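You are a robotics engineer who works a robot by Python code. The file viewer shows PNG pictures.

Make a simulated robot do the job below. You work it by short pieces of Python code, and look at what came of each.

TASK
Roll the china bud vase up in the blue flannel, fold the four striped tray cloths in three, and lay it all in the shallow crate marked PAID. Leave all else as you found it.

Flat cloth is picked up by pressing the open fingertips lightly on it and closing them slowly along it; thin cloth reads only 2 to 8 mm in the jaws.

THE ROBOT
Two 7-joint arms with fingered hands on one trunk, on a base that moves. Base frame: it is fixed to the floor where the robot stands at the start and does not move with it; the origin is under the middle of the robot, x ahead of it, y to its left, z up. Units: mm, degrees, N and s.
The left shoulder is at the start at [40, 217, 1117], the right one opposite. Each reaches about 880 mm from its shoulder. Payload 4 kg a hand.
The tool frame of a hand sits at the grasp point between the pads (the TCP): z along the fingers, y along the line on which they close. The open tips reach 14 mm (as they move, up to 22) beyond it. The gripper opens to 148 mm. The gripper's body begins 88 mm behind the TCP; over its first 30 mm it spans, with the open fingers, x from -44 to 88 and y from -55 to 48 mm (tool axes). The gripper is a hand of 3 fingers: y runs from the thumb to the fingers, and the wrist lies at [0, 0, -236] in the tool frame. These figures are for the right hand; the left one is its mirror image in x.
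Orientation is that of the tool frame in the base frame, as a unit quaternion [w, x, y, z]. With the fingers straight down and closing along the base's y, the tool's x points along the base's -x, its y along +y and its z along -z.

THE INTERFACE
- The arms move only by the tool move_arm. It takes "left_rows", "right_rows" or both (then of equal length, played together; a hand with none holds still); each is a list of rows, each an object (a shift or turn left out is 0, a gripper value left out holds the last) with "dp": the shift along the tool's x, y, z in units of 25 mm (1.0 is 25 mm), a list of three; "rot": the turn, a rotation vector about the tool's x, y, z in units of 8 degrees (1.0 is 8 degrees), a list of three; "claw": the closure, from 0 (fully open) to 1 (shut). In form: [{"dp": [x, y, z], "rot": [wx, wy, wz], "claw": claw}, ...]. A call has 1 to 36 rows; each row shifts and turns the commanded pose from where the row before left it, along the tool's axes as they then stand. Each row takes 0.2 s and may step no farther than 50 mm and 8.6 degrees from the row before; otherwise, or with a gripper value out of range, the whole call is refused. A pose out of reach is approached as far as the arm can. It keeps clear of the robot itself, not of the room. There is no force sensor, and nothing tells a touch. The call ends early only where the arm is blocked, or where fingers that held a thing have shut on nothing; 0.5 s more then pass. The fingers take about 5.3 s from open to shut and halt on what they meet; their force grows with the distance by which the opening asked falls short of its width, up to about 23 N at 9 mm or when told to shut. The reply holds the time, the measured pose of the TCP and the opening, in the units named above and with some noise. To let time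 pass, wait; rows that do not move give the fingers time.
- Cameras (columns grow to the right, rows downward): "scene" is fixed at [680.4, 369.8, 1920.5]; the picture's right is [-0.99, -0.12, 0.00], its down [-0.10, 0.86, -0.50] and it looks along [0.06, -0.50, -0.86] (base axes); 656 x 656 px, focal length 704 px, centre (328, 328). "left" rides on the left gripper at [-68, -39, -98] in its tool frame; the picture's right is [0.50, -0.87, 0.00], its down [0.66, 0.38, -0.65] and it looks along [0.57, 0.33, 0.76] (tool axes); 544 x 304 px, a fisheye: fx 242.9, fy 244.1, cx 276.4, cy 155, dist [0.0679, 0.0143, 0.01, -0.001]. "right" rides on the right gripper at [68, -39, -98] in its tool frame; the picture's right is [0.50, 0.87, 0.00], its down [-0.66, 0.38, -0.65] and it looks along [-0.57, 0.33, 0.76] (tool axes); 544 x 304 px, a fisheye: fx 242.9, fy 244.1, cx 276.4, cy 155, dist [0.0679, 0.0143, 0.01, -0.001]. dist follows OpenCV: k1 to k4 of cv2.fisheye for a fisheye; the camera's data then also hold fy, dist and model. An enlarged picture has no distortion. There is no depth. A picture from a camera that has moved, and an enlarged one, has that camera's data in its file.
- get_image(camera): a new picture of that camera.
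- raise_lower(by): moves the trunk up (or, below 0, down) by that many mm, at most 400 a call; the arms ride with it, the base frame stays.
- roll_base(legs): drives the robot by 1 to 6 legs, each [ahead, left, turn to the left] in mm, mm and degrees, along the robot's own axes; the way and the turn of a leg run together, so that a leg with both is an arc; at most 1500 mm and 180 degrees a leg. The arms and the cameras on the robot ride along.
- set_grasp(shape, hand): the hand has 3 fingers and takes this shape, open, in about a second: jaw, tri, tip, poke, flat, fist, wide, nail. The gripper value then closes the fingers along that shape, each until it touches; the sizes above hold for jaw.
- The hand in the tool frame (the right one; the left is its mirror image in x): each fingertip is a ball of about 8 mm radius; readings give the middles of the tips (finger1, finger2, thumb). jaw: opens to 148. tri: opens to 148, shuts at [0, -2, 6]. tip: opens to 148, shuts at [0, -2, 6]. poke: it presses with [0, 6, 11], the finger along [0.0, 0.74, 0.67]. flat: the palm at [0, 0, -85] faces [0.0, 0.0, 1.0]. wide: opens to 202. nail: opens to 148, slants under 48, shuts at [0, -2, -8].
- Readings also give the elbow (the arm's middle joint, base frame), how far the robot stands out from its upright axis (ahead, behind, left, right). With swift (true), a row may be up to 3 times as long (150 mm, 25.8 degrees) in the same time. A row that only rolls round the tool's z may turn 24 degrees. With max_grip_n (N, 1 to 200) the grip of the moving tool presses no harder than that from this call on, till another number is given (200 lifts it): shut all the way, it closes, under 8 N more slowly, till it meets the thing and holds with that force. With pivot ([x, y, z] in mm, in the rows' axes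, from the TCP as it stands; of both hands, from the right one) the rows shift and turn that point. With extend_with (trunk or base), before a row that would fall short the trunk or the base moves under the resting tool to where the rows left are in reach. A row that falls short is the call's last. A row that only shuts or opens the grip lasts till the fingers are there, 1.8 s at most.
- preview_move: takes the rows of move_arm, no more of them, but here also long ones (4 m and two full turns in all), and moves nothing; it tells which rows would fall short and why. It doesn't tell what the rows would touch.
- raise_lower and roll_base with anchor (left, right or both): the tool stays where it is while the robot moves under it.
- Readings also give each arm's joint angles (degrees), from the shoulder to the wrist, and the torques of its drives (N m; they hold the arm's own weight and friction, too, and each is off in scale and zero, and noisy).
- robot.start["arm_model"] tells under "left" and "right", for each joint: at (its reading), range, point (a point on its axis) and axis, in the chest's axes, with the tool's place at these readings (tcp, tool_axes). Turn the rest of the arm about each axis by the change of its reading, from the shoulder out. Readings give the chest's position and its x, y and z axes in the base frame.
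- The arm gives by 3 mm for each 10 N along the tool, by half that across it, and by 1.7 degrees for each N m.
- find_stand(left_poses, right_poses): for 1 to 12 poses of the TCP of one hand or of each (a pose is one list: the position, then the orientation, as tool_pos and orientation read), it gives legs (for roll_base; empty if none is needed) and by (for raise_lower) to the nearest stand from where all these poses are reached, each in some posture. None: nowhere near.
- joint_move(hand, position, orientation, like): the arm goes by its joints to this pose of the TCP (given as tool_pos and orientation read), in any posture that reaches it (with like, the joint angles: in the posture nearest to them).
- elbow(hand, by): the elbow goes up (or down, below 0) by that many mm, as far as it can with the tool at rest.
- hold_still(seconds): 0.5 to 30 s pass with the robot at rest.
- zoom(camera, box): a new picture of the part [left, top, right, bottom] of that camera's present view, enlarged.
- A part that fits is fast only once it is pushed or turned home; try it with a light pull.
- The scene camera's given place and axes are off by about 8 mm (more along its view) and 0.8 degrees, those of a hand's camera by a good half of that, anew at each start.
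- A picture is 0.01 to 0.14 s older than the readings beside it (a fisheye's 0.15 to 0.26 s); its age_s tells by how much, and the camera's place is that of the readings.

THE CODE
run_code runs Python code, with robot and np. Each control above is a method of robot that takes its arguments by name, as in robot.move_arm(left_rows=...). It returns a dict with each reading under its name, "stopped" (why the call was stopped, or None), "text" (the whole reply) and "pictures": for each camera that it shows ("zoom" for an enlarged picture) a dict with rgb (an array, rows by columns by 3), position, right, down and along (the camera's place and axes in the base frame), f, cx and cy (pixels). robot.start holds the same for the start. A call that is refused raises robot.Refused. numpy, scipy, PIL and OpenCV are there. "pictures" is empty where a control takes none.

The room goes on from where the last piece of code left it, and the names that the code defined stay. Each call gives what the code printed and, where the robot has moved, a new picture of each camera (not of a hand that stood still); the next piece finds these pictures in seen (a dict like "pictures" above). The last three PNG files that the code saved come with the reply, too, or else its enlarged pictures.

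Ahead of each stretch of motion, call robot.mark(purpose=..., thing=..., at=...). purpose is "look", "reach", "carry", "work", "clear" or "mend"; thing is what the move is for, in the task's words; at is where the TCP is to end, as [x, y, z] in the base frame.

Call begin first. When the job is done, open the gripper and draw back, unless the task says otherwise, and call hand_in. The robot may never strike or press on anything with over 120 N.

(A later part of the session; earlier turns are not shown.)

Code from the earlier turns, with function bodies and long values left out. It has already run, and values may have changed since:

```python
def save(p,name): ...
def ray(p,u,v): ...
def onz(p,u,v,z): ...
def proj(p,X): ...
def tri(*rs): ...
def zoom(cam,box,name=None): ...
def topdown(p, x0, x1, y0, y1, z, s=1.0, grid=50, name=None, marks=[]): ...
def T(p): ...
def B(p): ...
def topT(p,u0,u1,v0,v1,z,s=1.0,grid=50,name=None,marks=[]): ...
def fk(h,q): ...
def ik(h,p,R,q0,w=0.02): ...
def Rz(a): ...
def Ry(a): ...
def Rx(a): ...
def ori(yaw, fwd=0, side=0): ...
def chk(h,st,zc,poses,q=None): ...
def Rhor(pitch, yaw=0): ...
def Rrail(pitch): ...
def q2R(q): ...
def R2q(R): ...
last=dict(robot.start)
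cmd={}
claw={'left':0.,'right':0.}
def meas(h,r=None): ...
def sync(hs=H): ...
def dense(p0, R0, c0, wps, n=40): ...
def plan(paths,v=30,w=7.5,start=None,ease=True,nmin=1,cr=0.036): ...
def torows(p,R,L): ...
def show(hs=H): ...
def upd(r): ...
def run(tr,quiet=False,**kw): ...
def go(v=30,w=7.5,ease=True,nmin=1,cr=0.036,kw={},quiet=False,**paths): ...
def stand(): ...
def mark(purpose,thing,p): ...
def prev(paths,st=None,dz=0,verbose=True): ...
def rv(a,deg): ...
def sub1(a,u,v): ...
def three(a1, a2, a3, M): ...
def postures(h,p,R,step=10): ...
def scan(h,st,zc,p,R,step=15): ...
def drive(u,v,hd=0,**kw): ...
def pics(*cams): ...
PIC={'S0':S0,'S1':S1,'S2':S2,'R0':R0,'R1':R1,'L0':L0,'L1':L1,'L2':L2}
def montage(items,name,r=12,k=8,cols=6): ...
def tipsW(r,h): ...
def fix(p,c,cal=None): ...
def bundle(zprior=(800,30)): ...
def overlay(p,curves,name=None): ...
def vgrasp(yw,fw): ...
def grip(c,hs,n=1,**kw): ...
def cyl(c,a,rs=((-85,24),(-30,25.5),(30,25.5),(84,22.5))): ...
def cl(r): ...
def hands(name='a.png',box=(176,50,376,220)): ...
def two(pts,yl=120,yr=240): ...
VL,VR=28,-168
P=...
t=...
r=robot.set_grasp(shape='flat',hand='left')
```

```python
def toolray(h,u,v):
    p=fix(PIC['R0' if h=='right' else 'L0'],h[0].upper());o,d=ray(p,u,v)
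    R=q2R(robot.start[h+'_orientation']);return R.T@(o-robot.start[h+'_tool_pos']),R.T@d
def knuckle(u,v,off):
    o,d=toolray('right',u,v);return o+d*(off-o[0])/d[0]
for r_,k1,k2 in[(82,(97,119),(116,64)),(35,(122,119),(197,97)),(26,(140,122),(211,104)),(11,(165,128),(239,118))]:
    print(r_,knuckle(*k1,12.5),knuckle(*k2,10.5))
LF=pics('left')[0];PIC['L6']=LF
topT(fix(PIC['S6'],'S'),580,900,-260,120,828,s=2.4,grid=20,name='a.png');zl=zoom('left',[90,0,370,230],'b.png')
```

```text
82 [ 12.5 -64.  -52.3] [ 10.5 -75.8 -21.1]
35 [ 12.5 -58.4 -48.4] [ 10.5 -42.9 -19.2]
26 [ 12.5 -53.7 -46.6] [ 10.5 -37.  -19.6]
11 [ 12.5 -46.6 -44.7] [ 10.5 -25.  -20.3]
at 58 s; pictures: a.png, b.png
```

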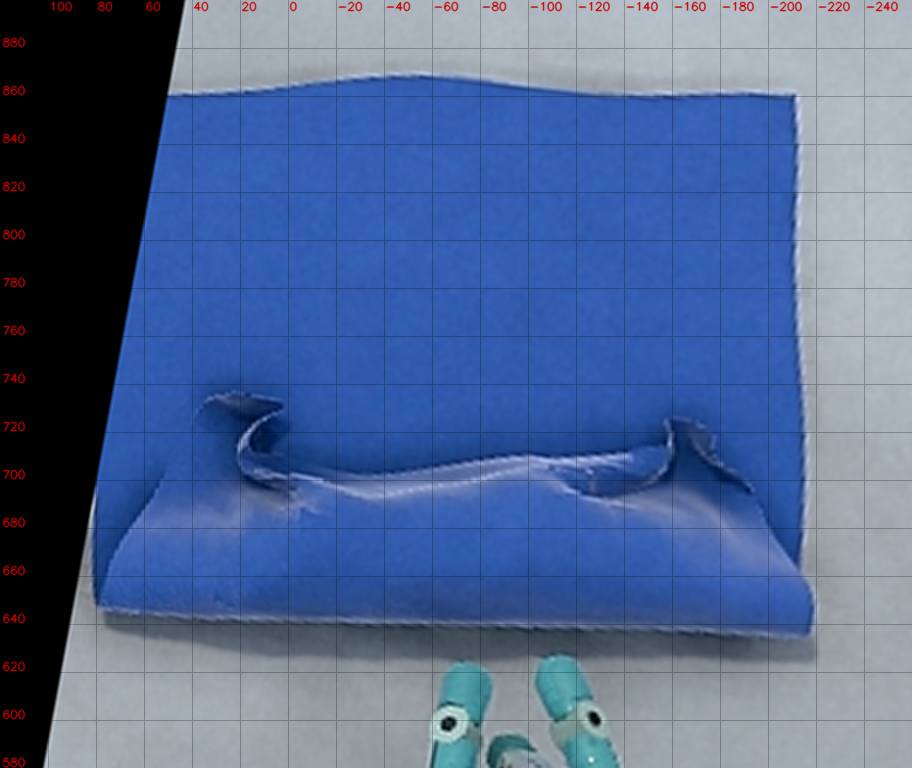

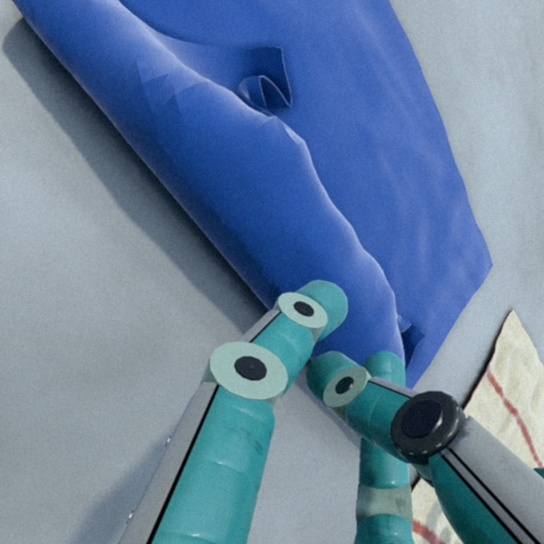

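```python
def stroke(Cu,V,R=27,dl=1.5,f=46,psi0=-28,Lr=56,Cz=827):
    z_=np.array([np.sin(np.radians(f)),-np.cos(np.radians(f))]);y_=np.array([-np.cos(np.radians(f)),-np.sin(np.radians(f))])
    P0=15*y_+6*z_;P2=28*y_-47*z_;t=(P0-P2)/np.linalg.norm(P0-P2);phi=np.degrees(np.arctan2(-t[1],t[0]))
    D=R+8.5-dl;out=[]
    for ps in np.linspace(psi0,phi,7):
        n=np.array([np.sin(np.radians(ps)),np.cos(np.radians(ps))]);c=Cu+np.radians(ps-psi0)*(R+8.5)
        p=np.array([c,Cz])+D*n-P0;out.append((np.array([p[0],V,p[1]]),c))
    for s in np.linspace(0,Lr,5)[1:]:
        p=np.array([c+s,Cz])+D*n-P0+s*t;out.append((np.array([p[0],V,p[1]]),c+s))
    return out,phi
sk,phi=stroke(667,-71);print(phi);[print(s) for s in sk]
Rr=ori(180,46)
t=prev({'left':[(sk[0][0]+[-5,0,14],Rr)]+[(s[0],) for s in sk]+[(s[0]+[110,0,0],) for s in sk[::3]]+[(sk[-1][0]+[120,0,0],)]})
if 'every' in t:
    mark('reach','blue flannel',sk[0][0])
    r=robot.set_grasp(shape='jaw',hand='left');upd(r);claw['left']=0
    go(left=[(sk[0][0]+[-6,0,16],Rr,cl(30))],cr=0.05,quiet=True)
    mark('work','blue flannel',sk[-1][0])
    go(left=[(s[0],) for s in sk[:4]],v=7)
    zoom('scene',[220,420,456,656],'a.png');zoom('right',[180,80,380,280],'b.png');
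```

```text
30.21840276434638
(array([657.1, -71. , 872. ]), np.float64(667.0))
(array([668.4, -71. , 874.2]), np.float64(673.0119416464826))
(array([680. , -71. , 875.6]), np.float64(679.0238832929651))
(array([691.8, -71. , 876. ]), np.float64(685.0358249394477))
(array([703.5, -71. , 875.4]), np.float64(691.0477665859303))
(array([715.1, -71. , 873.8]), np.float64(697.0597082324128))
(array([726.3, -71. , 871.3]), np.float64(703.0716498788954))
(array([752.4, -71. , 864.3]), np.float64(717.0716498788954))
(array([778.5, -71. , 857.2]), np.float64(731.0716498788954))
(array([804.6, -71. , 850.2]), np.float64(745.0716498788954))
(array([830.7, -71. , 843.2]), np.float64(759.0716498788954))
every row is in reach
left t 64.7 pos [690.7 -72.4 876.7] err [-1.1 -1.4  0.7] 0.3deg w 43.8 q [109, 28, -114, 121, -156, 88, 78] elb [ 474.  189. 1137.] tips [[-25.7, 14.9, 6.0], [25.9, 14.8, 5.8], [-0.1, -29.9, 6.0]]
at 65 s; pictures: scene, left, a.png, b.png
```

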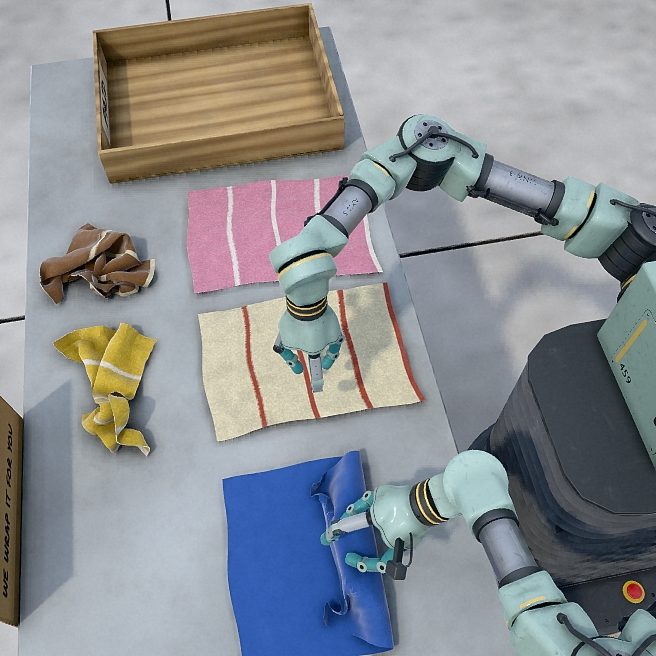

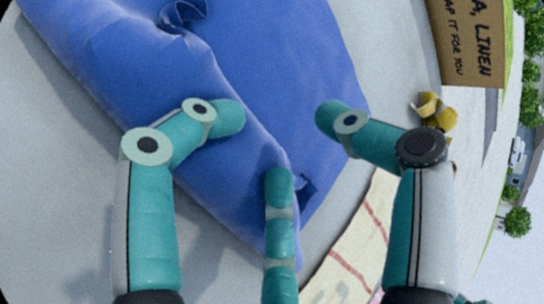

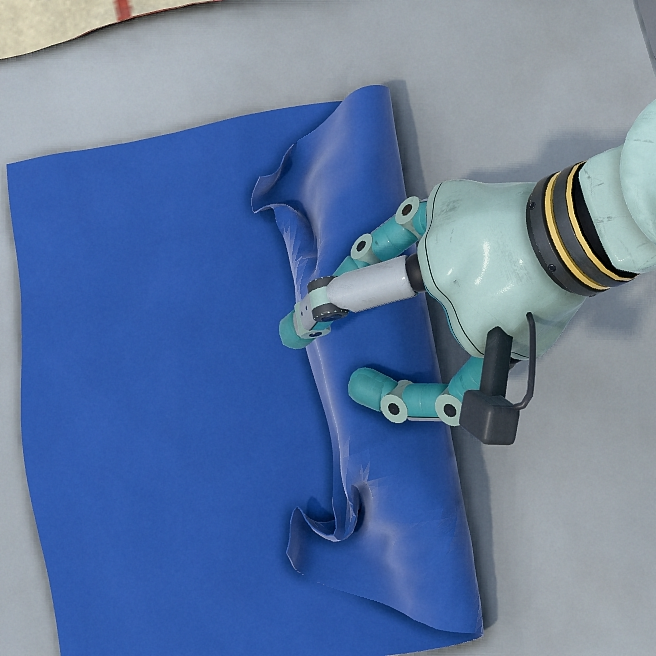

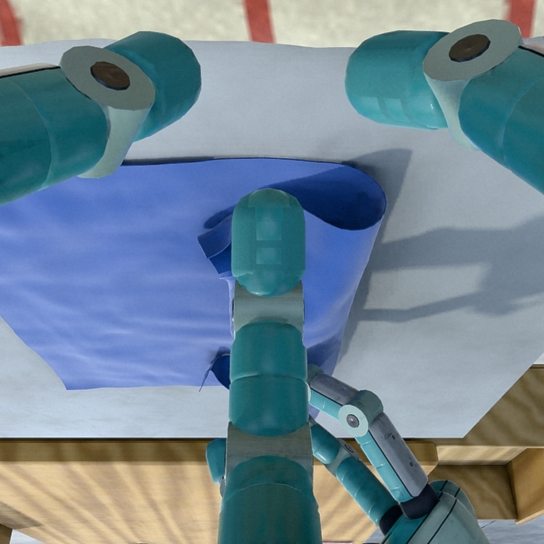

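```python
print(last['left_joint torques'])
for z in(869,866,864):
    go(left=[((691,-71,z),)],v=5);print(last['left_joint torques'])
    if meas('left')[0][2]-z>1.4 or abs(last['left_fingertips'][0][1]-14.9)>2: break
zoom('scene',[220,420,456,656],'a.png');zoom('left',[100,40,340,280],'b.png');
```

```text
[15.67, -1.25, 6.25, -1.63, -0.59, -0.26, -0.01]
left t 65.8 pos [690.1 -72.5 869.4] err [-0.9 -1.5  0.4] 0.3deg w 43.8 q [108, 28, -114, 121, -157, 88, 78] elb [ 476.  188. 1133.] tips [[-25.7, 14.9, 6.0], [25.9, 14.8, 5.8], [-0.1, -29.9, 6.0]]
[16.32, -1.91, 5.71, -1.81, -0.68, -0.19, 0.13]
left t 66.9 pos [690.4 -72.8 867.4] err [-0.6 -1.8  1.4] 0.3deg w 43.8 q [108, 28, -114, 121, -158, 88, 78] elb [ 477.  187. 1131.] tips [[-26.0, 15.4, 6.0], [25.8, 13.9, 6.1], [-0.1, -29.9, 6.0]]
[14.88, -1.15, 5.31, -1.33, -0.14, -0.15, 0.03]
left t 68.0 pos [690.5 -72.9 867. ] err [-0.5 -1.9  3. ] 0.3deg w 43.8 q [108, 28, -114, 121, -158, 88, 78] elb [ 477.  188. 1130.] tips [[-26.0, 15.4, 6.0], [25.8, 13.9, 6.1], [-0.1, -29.9, 6.0]]
[12.35, -1.78, 4.01, -0.66, 0.64, -0.03, -0.01]
at 69 s; pictures: scene, left, a.png, b.png
```

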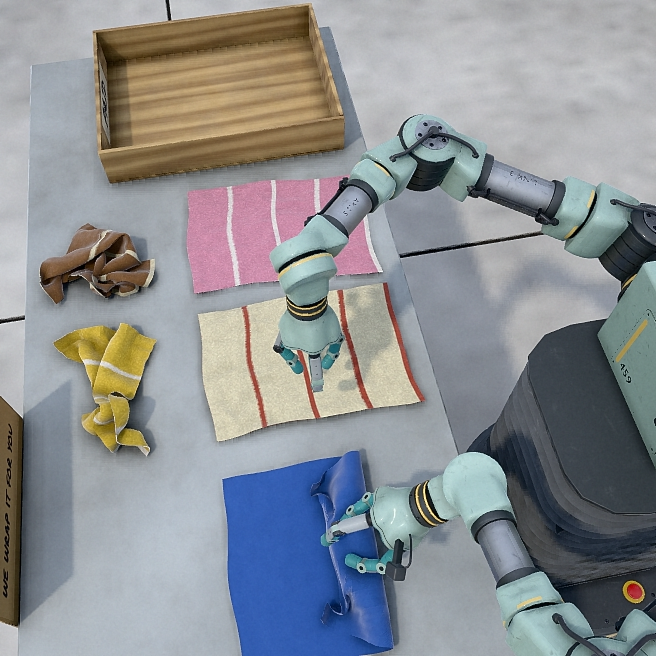

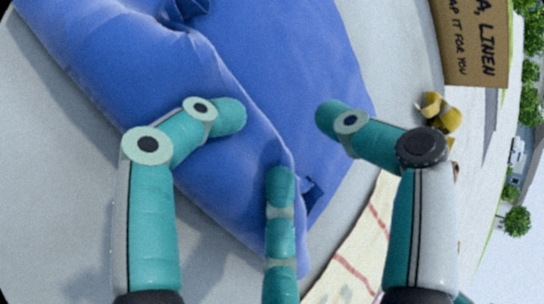

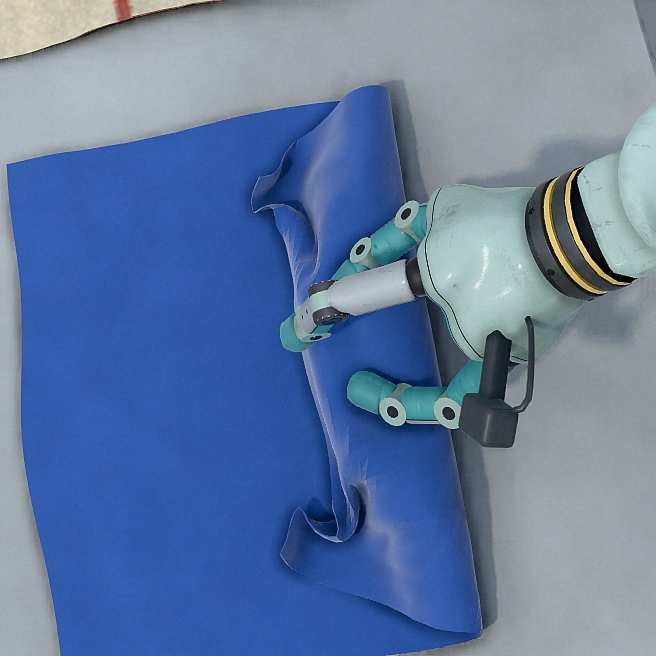

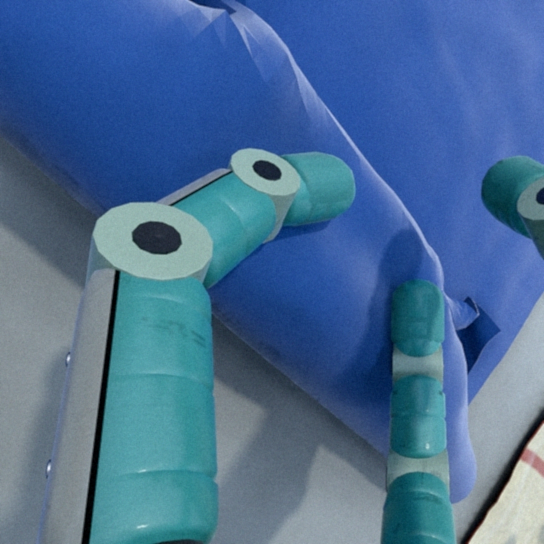

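```python
mark('work','blue flannel',(788,-71,839))
go(left=[((691+48.5,-71,865-13),)],v=7,ease=False);print(last['left_joint torques'])
zoom('scene',[200,420,436,656],'a.png');zoom('left',[70,0,370,300],'b.png');zoom('right',[150,80,350,280],'c.png');
```

```text
left t 70.8 pos [738.4 -72.5 853.4] err [-1.1 -1.5  1.4] 0.4deg w 43.8 q [105, 27, -114, 110, -155, 81, 74] elb [ 485.  179. 1113.] tips [[-26.1, 17.0, 7.4], [27.5, 16.8, 6.9], [-0.1, -29.9, 6.0]]
[16.38, -1.31, 5.18, -0.93, -0.22, -0.06, 0.17]
at 71 s; pictures: scene, left, a.png, b.png, c.png
```

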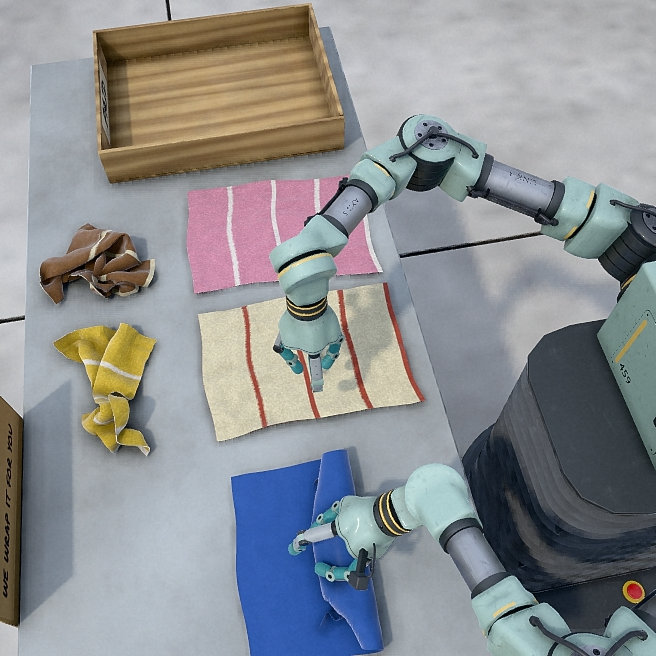

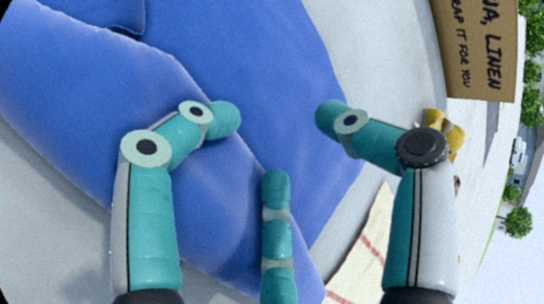

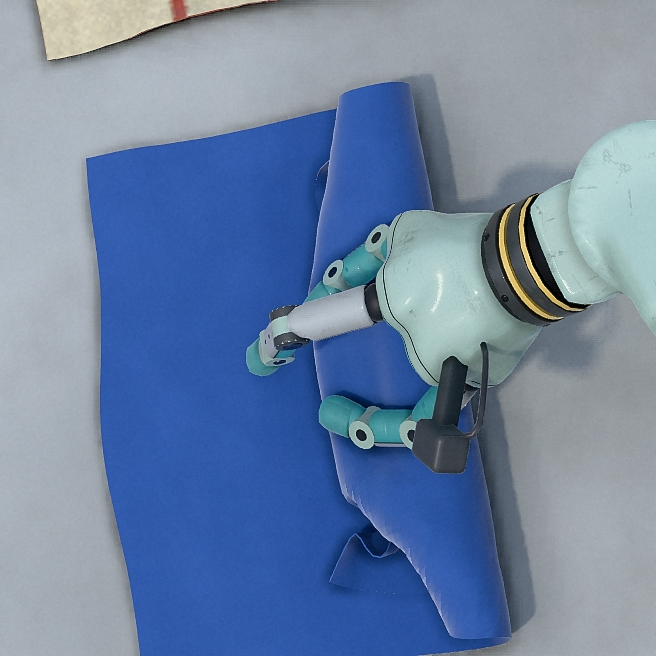

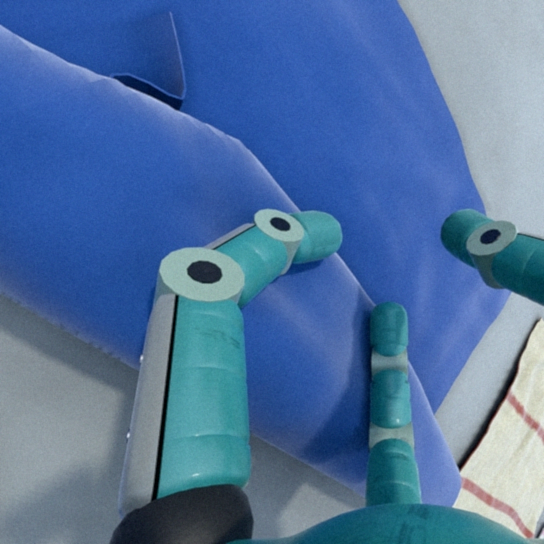

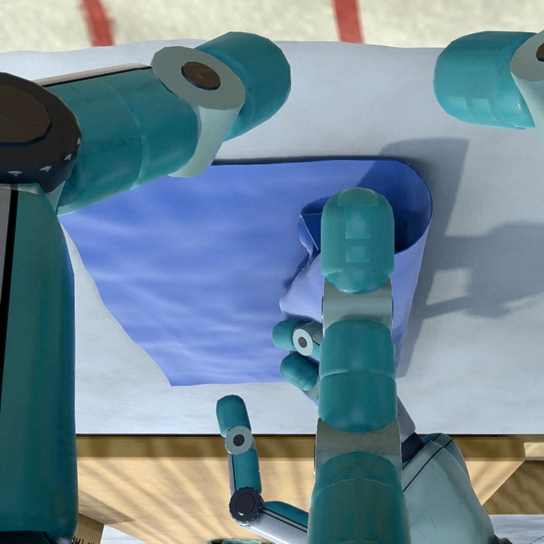

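```python
go(left=[((771,-71,843.5),)],v=7,ease=False);print(last['left_joint torques'])
zoom('scene',[200,420,436,656],'a.png')
go(left=[((762,-71,862),),((722,-71,886),)],v=14)
PIC['S7'],PIC['L7']=pics('scene','left')
topT(fix(PIC['S7'],'S'),580,900,-260,120,826,s=2.4,grid=20,name='b.png');zoom('right',[150,80,350,280],'c.png');
```

```text
left t 72.3 pos [769.5 -72.2 843.8] err [-1.5 -1.2  0.3] 0.3deg w 44.4 q [102, 26, -113, 102, -154, 77, 71] elb [ 490.  172. 1099.] tips [[-26.2, 15.6, 5.8], [26.1, 15.1, 6.0], [-0.1, -29.9, 6.0]]
[17.86, -0.79, 6.23, -1.55, -0.64, -0.31, 0.03]
left t 74.1 pos [721.1 -72.2 886.4] err [-0.9 -1.2  0.4] 0.3deg w 44.4 q [109, 28, -113, 114, -152, 84, 74] elb [ 475.  185. 1138.] tips [[-26.2, 15.6, 5.8], [26.1, 15.1, 6.0], [-0.1, -29.9, 6.0]]
at 74 s; pictures: scene, left, a.png, b.png, c.png
```

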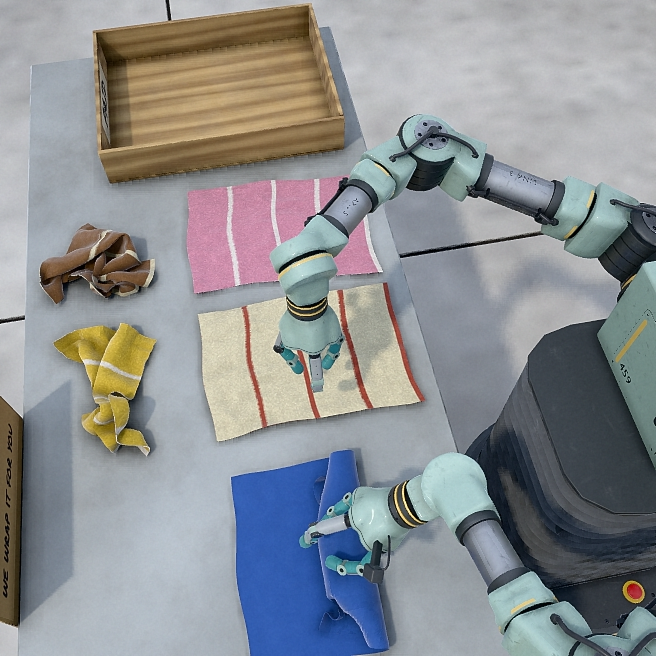

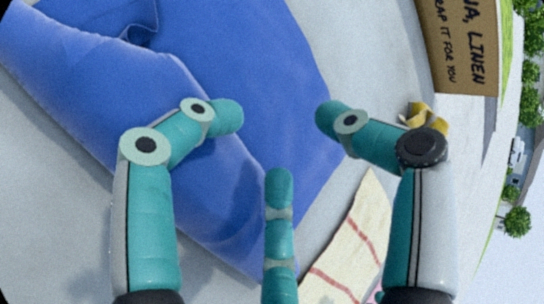

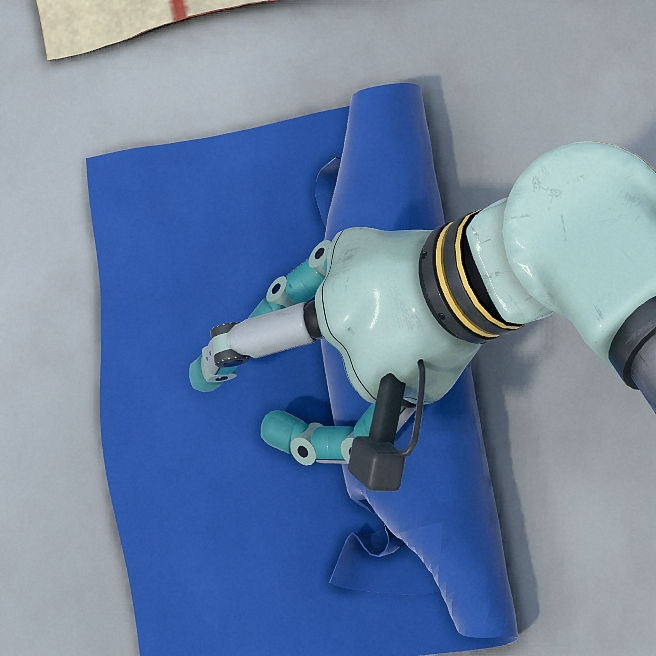

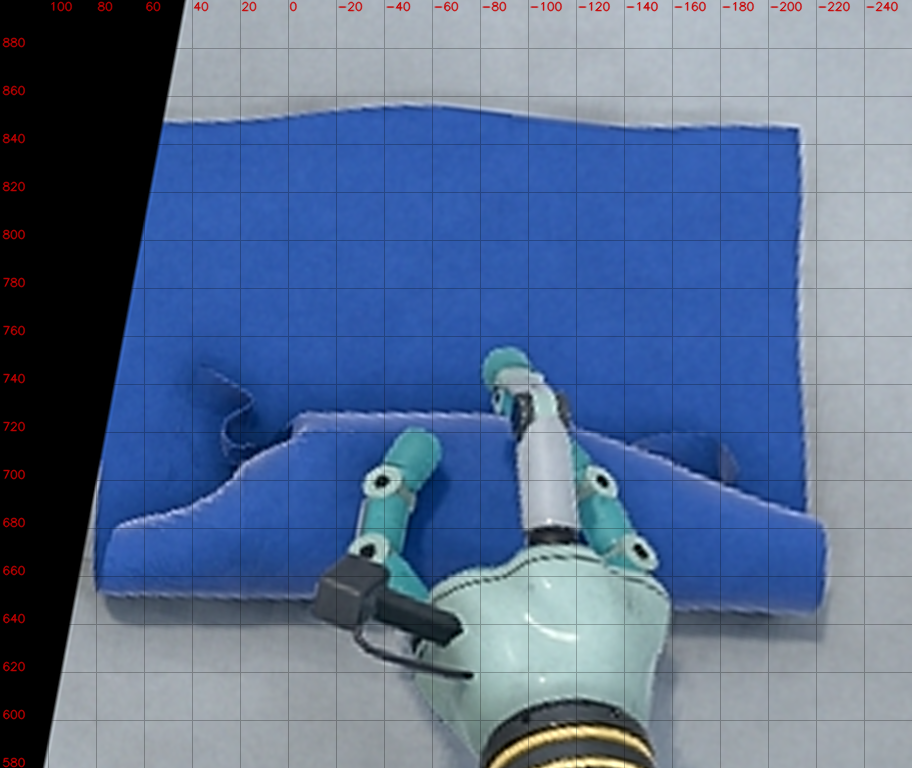

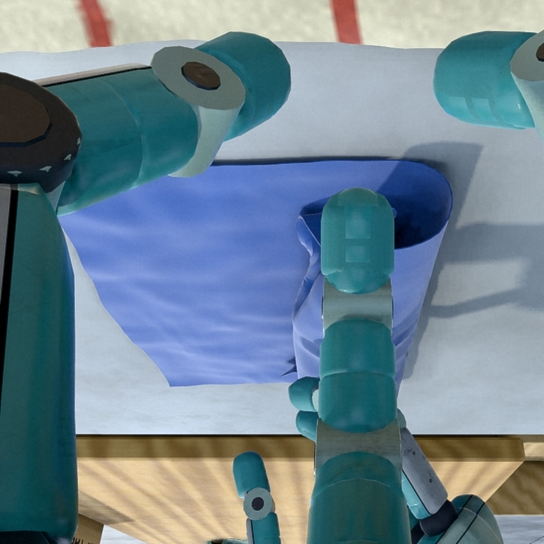

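```python
u,v,hd=stand();print(u,v,hd,last['chest position'])
for dz in(-60,-110,-160):
  for f in(60,66,72):
    R=ori(180,f)
    t=prev({'left':[((700,-71,890),ori(180,50)),((672,-71,870),R),((730,-71,868),R),((820,-71,858),R),((930,-71,858),R)]},(u,v),dz,False);print(dz,f,t[:150])
for zc in(926,):
  for p in[(672,-71,870),(900,-71,860)]:
    print(zc,p);scan('left',(u,v),zc,p,ori(180,66))
```

```text
113.87362009091412 -177.9273128201237 0.1999999999999993 [167.1, -136.2, 1037.0]
-60 60 every row is in reach
-60 66 left hand would fall short: row 2, 3, 4 (row 2: joint 5 at its end (1 is at the shoulder); short by 14.0 mm and 7.0 degrees; another posture of the ar
-60 72 left hand would fall short: row 2, 3, 4, 5 (row 2: joint 5 at its end (1 is at the shoulder); short by 20.0 mm and 13.0 degrees; another posture of th
-110 60 every row is in reach
-110 66 left hand would fall short: row 2 (row 2: joint 5 at its end (1 is at the shoulder); short by 5.0 mm and 3.0 degrees; another posture of the arm reach
-110 72 left hand would fall short: row 2, 3, 4, 5 (row 2: joint 3, 5 at its end (1 is at the shoulder); short by 11.0 mm and 7.0 degrees; another posture of 
-160 60 every row is in reach
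-160 66 every row is in reach
-160 72 left hand would fall short: row 2, 3 (row 2: joint 5 at its end (1 is at the shoulder); short by 4.0 mm and 2.0 degrees; another posture of the arm re
926 (672, -71, 870)
   [ 41. -23.  -8. 133. 103. 137. -62.] elb [ 398. -106.  695.] margin 0
   [ 44. -11. -16. 133. 102. 148. -56.] elb [422. -41. 690.] margin 12
   [ 48.  -0. -25. 133. 104. 157. -47.] elb [444.  25. 704.] margin 7
   [ 54.  10. -35. 133. 111. 160. -34.] elb [462.  85. 734.] margin 4
   [ 62.  19. -46. 133. 125. 155. -13.] elb [475. 137. 780.] margin 9
   [ 72.  26. -60. 133. 142. 145.  11.] elb [481. 176. 838.] margin 19
   [ 84.  31. -75. 133. 157. 134.  34.] elb [482. 200. 904.] margin 7
   [ 98.  32. -91. 133. 170. 121.  55.] elb [475. 208. 974.] margin -6
   [ 112.   30. -108.  133. -180.  109.   74.] elb [ 463.  198. 1042.] margin -16
   [ 124.   25. -123.  133. -173.   97.   91.] elb [ 445.  171. 1105.] margin -9
   [ 134.   18. -136.  133. -168.   86.  108.] elb [ 424.  130. 1158.] margin -4
   [ 141.    9. -147.  133. -167.   75.  125.] elb [ 399.   77. 1196.] margin -3
926 (900, -71, 860)
   [ 60. -20.  10.  77. 136.  81. -29.] elb [467. -85. 781.] margin 3
   [ 59. -12.  -2.  77. 142.  85. -19.] elb [476. -41. 772.] margin 11
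   [ 60.  -4. -15.  77. 149.  87.  -9.] elb [485.   3. 774.] margin 15
   [ 63.   3. -27.  77. 156.  88.   1.] elb [493.  45. 788.] margin 8
   [ 68.  10. -40.  77. 164.  86.  13.] elb [499.  82. 813.] margin -0
   [ 74.  16. -54.  77. 173.  83.  25.] elb [504. 112. 847.] margin -9
   [  82.   19.  -69.   77. -179.   79.   37.] elb [506. 133. 887.] margin -15
   [  90.   21.  -85.   77. -170.   73.   49.] elb [505. 142. 931.] margin -6
   [  99.   21. -101.   77. -163.   66.   62.] elb [502. 140. 976.] margin 1
   [ 107.   18. -116.   77. -156.   58.   75.] elb [ 497.  127. 1019.] margin 8
   [ 114.   14. -131.   77. -150.   50.   88.] elb [ 490.  103. 1057.] margin 14
   [ 120.    8. -144.   77. -146.   41.  103.] elb [ 482.   70. 1087.] margin 3
at 74 s; pictures: scene
```

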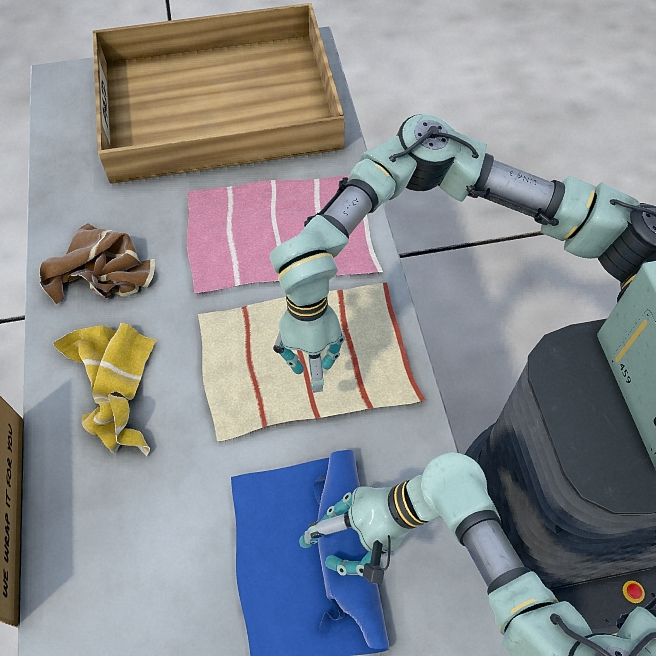

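```python
mark('reach','blue flannel',(660,-71,862))
r=robot.raise_lower(by=-100,anchor='both');upd(r);sync();show()
def stroke(Cu,V,R=25,dl=1.5,f=62,psi0=-35,Lr=54,Cz=825,y0=10,y2=28.5):
    z_=np.array([np.sin(np.radians(f)),-np.cos(np.radians(f))]);y_=np.array([-np.cos(np.radians(f)),-np.sin(np.radians(f))])
    P0=y0*y_+6*z_;P2=y2*y_-46*z_;t=(P0-P2)/np.linalg.norm(P0-P2);phi=np.degrees(np.arctan2(-t[1],t[0]))
    D=R+8.5-dl;out=[]
    for ps in np.linspace(psi0,phi,5):
        n=np.array([np.sin(np.radians(ps)),np.cos(np.radians(ps))]);c=Cu+np.radians(ps-psi0)*(R+8.5)
        p=np.array([c,Cz])+D*n-P0;out.append((np.array([p[0],V,p[1]]),c))
    for s in np.linspace(0,Lr,5)[1:]:
        p=np.array([c+s,Cz])+D*n-P0+s*t;out.append((np.array([p[0],V,p[1]]),c+s))
    return out,phi
sk,phi=stroke(676,-71);print(phi);[print(s) for s in sk]
Rr=ori(180,62)
P=[((672,-71,882),ori(180,58),cl(20)),(sk[0][0]+[-5,0,6],Rr)]
t=prev({'left':P+[(s[0],) for s in sk]})
if 'every' in t:
    go(left=P,v=14,quiet=True)
    mark('work','blue flannel',sk[-1][0])
    go(left=[(s[0],) for s in sk[:5]],v=7);print(last['left_joint torques'])
    zoom('scene',[200,420,436,656],'a.png');zoom('right',[150,80,350,280],'c.png');
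```

```text
left t 76.1 pos [721.3 -72.3 887.5] err [0. 0. 0.] 0.0deg w 44.4 q [120, 28, -108, 110, -138, 85, 64] elb [ 451.  186. 1098.] tips [[-26.2, 15.6, 5.8], [26.1, 15.1, 6.0], [-0.1, -29.9, 6.0]]
right t 76.1 pos [ 688.7 -340.2  901.1] err [0. 0. 0.] 0.0deg w 33.9 q [116, 29, -101, 70, -96, 111, 36] elb [ 459. -546. 1080.] tips [[23.0, 12.6, 6.0], [-21.6, 12.8, 6.0], [0.3, -26.1, 5.5]]
8.416006229751815
(array([657. , -71. , 862.9]), np.float64(676.0))
(array([668.7, -71. , 865.8]), np.float64(682.3461751504951))
(array([680.7, -71. , 867.8]), np.float64(688.6923503009903))
(array([693.1, -71. , 868.6]), np.float64(695.0385254514854))
(array([705.5, -71. , 868.3]), np.float64(701.3847006019805))
(array([732.3, -71. , 866.3]), np.float64(714.8847006019805))
(array([759.2, -71. , 864.4]), np.float64(728.3847006019805))
(array([786. , -71. , 862.4]), np.float64(741.8847006019805))
(array([812.9, -71. , 860.4]), np.float64(755.3847006019805))
every row is in reach
left t 80.6 pos [705.  -71.6 868.6] err [-0.5 -0.6  0.3] 0.4deg w 23.1 q [131, 20, -134, 125, -162, 78, 103] elb [ 433.  142. 1152.] tips [[-16.6, 8.6, 5.6], [17.7, 9.1, 4.8], [0.2, -20.1, 6.1]]
[13.17, -0.8, 3.99, -2.34, -0.22, 0.05, -0.02]
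at 81 s; pictures: scene, left, a.png, c.png
```

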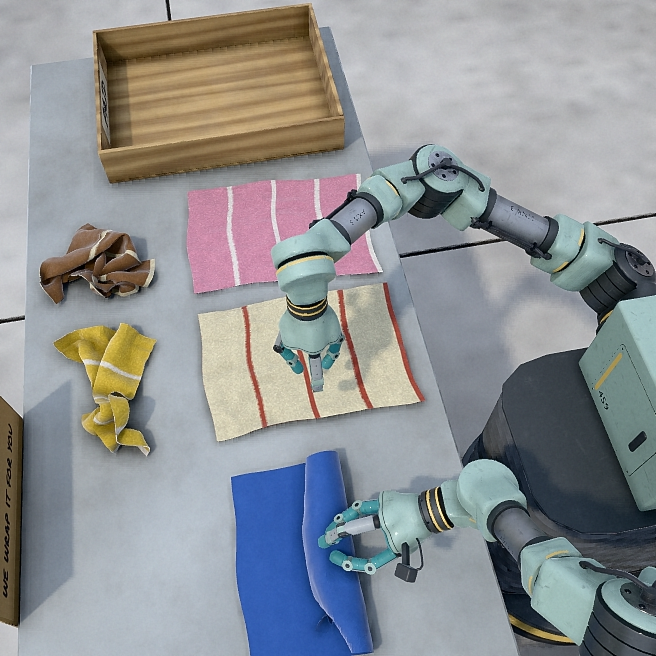

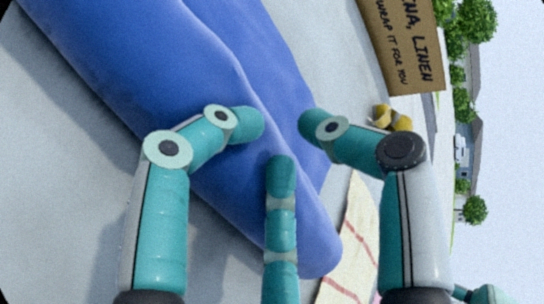

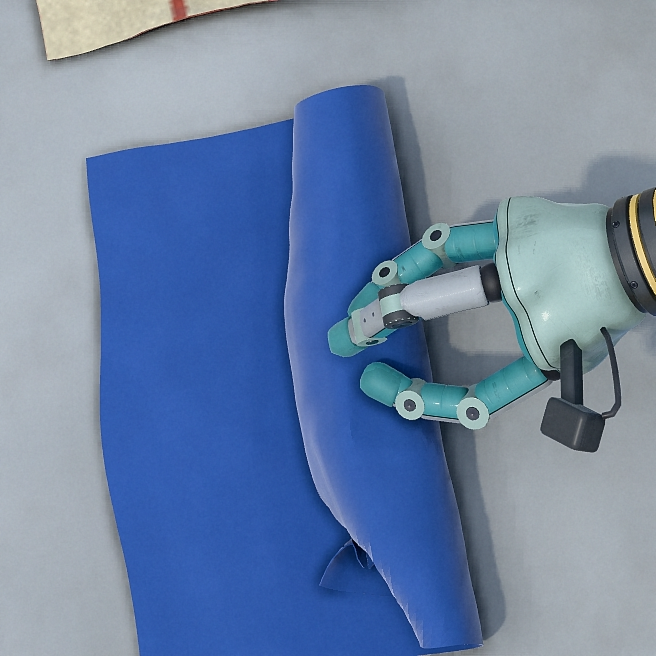

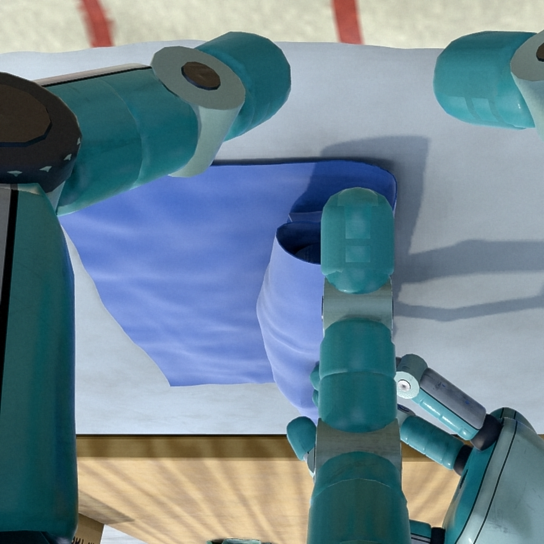

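```python
go(left=[((709,-71,866),),((759,-71,862.5),)],v=[4,9],ease=False);print(last['left_joint torques'])
zoom('scene',[200,420,436,656],'a.png');zoom('right',[150,80,350,280],'c.png');
```

```text
left t 82.7 pos [759.7 -71.  868.1] err [ 0.7 -0.   5.6] 0.3deg w 24.1 q [127, 19, -133, 114, -159, 70, 99] elb [ 447.  140. 1133.] tips [[-16.8, 10.2, 6.3], [16.4, 9.4, 4.8], [0.2, -20.1, 6.1]]
[8.28, -1.59, 1.99, 0.28, 1.62, -0.46, 0.02]
at 83 s; pictures: scene, left, a.png, c.png
```

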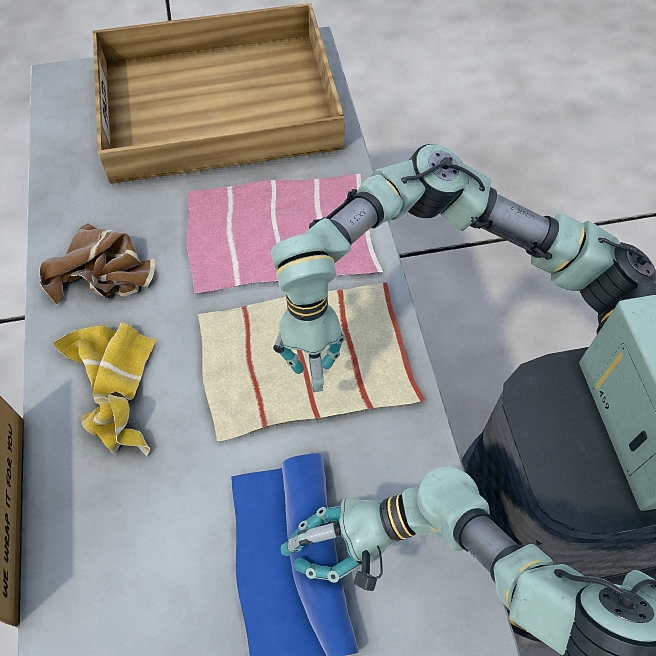

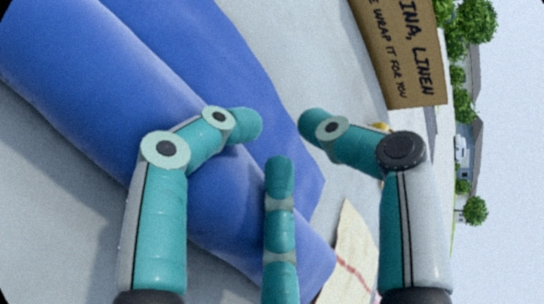

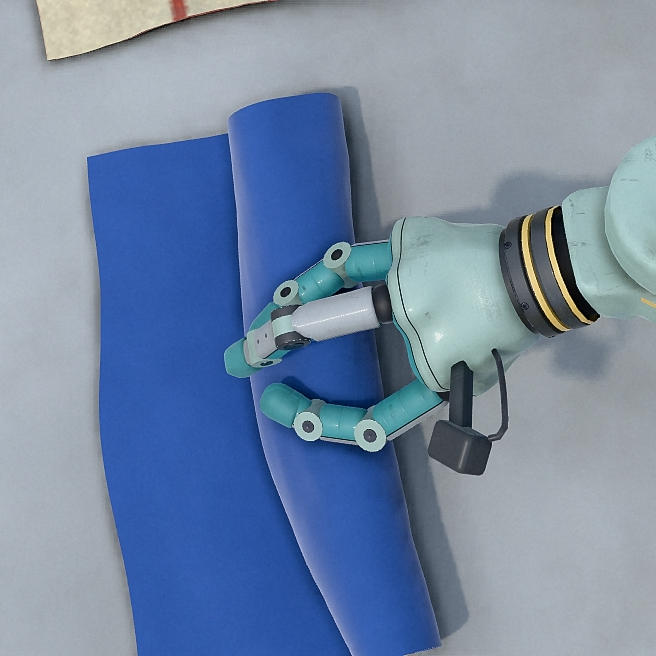

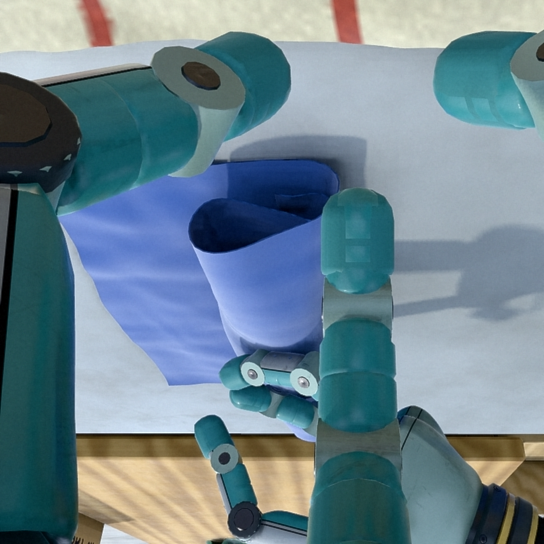

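```python
go(left=[((768,-71,865),),((808,-71,864),)],v=9,ease=False);print(last['left_joint torques'])
zoom('scene',[200,420,436,656],'a.png')
go(left=[((803,-71,880),),((752,-71,888),)],v=14)
PIC['S7'],PIC['L7']=pics('scene','left')
topT(fix(PIC['S7'],'S'),620,940,-260,120,826,s=2.4,grid=20,name='b.png');zoom('right',[130,80,330,280],'c.png');
```

```text
left t 84.5 pos [807.6 -70.8 863.1] err [-0.4  0.2 -0.9] 0.3deg w 23.8 q [123, 19, -132, 103, -156, 64, 94] elb [ 463.  136. 1111.] tips [[-18.2, 10.7, 6.0], [17.6, 9.8, 6.4], [0.2, -20.1, 6.1]]
[17.62, -0.17, 5.2, -3.18, -0.71, 0.05, 0.02]
left t 86.9 pos [751.5 -71.3 887.5] err [-0.5 -0.3 -0.5] 0.4deg w 23.8 q [130, 20, -132, 115, -156, 70, 98] elb [ 436.  143. 1148.] tips [[-18.2, 10.7, 6.0], [17.6, 9.8, 6.4], [0.2, -20.1, 6.1]]
at 87 s; pictures: scene, left, a.png, b.png, c.png
```

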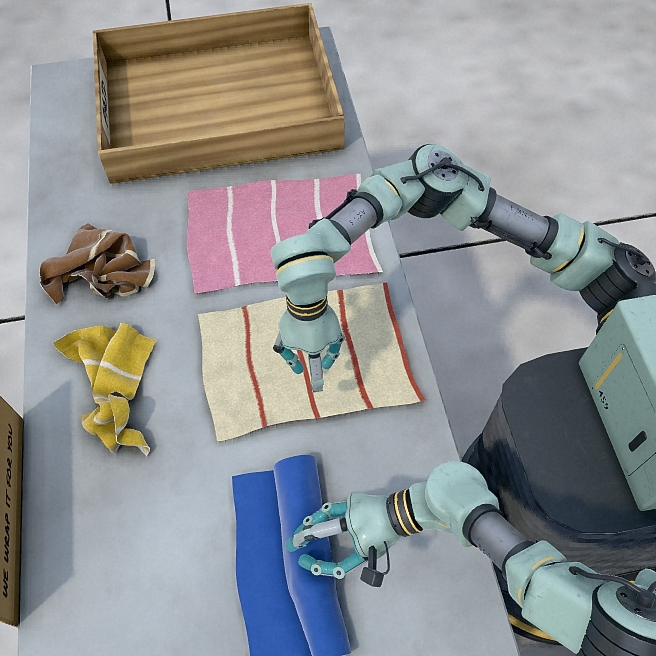

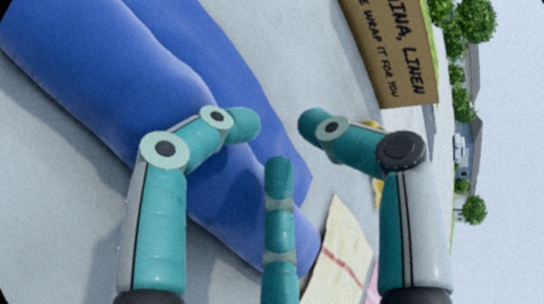

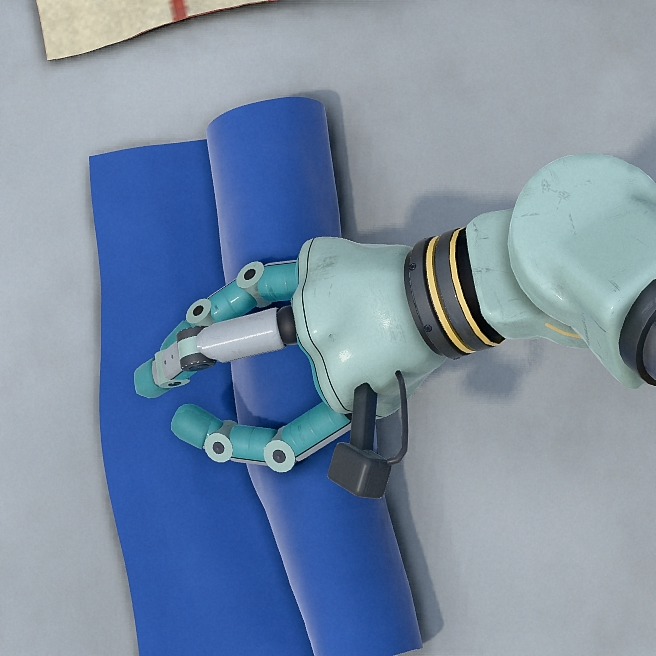

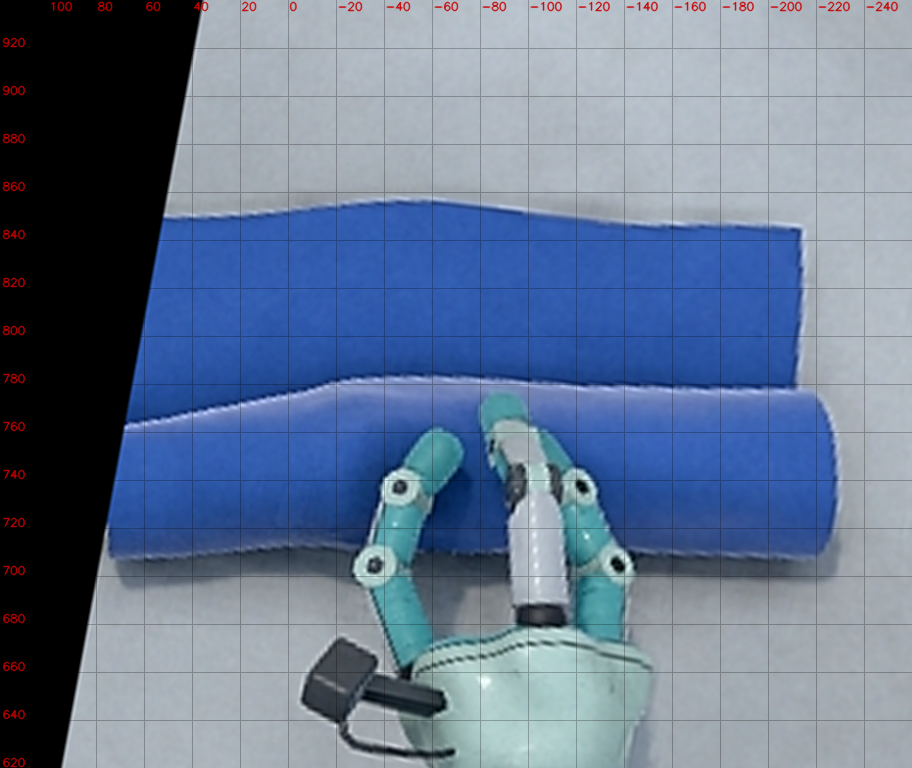

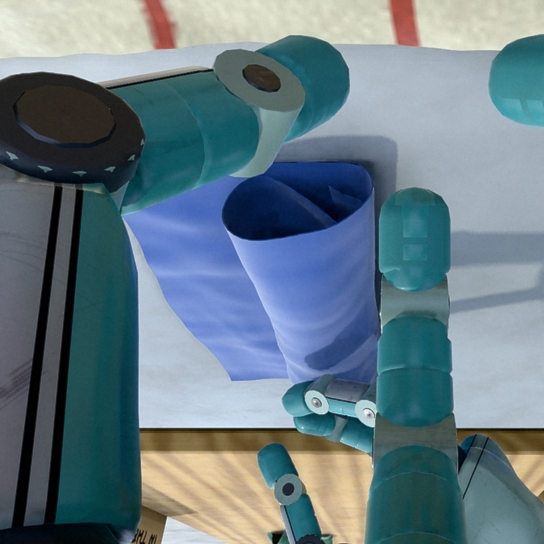

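```python
def rollstroke(Cu,dz=0,end=1.0):
    pts=[(-19,862.5),(-7,865.5),(5,867),(17,867.3),(31,866.7),(58,865.8),(84,864.6),(108,862.5),(130,860)]
    return [((Cu+a,-71,z+dz),) for a,z in pts]
st_=rollstroke(736)
mark('work','blue flannel',st_[-1][0])
go(left=[((722,-71,884),),((712,-71,868),)]+st_[:7],v=[14,9]+[9]*7);print(last['left_joint torques'])
zoom('scene',[180,420,416,656],'a.png')
if meas('left')[0][2]-cmd['left'][0][2]<9:
    go(left=st_[7:],v=9,ease=False);print(last['left_joint torques'])
zoom('scene',[180,420,416,656],'b.png');zoom('right',[110,80,310,280],'c.png');
```

```text
left t 91.2 pos [820.3 -71.1 869.1] err [ 0.3 -0.1  4.5] 0.4deg w 23.4 q [123, 18, -132, 99, -154, 61, 94] elb [ 464.  130. 1112.] tips [[-17.5, 9.1, 6.0], [17.1, 9.9, 5.7], [0.2, -20.1, 6.1]]
[11.71, -1.52, 2.63, -1.14, 0.8, -0.3, 0.04]
left t 93.1 pos [865.6 -70.6 863.4] err [-0.4  0.4  3.4] 0.1deg w 23.8 q [118, 16, -131, 87, -148, 54, 88] elb [ 479.  118. 1089.] tips [[-17.9, 12.4, 5.9], [18.5, 11.3, 6.0], [0.2, -20.1, 6.1]]
[13.88, -1.37, 3.88, -1.99, 0.32, -0.01, 0.1]
at 93 s; pictures: scene, left, a.png, b.png, c.png
```

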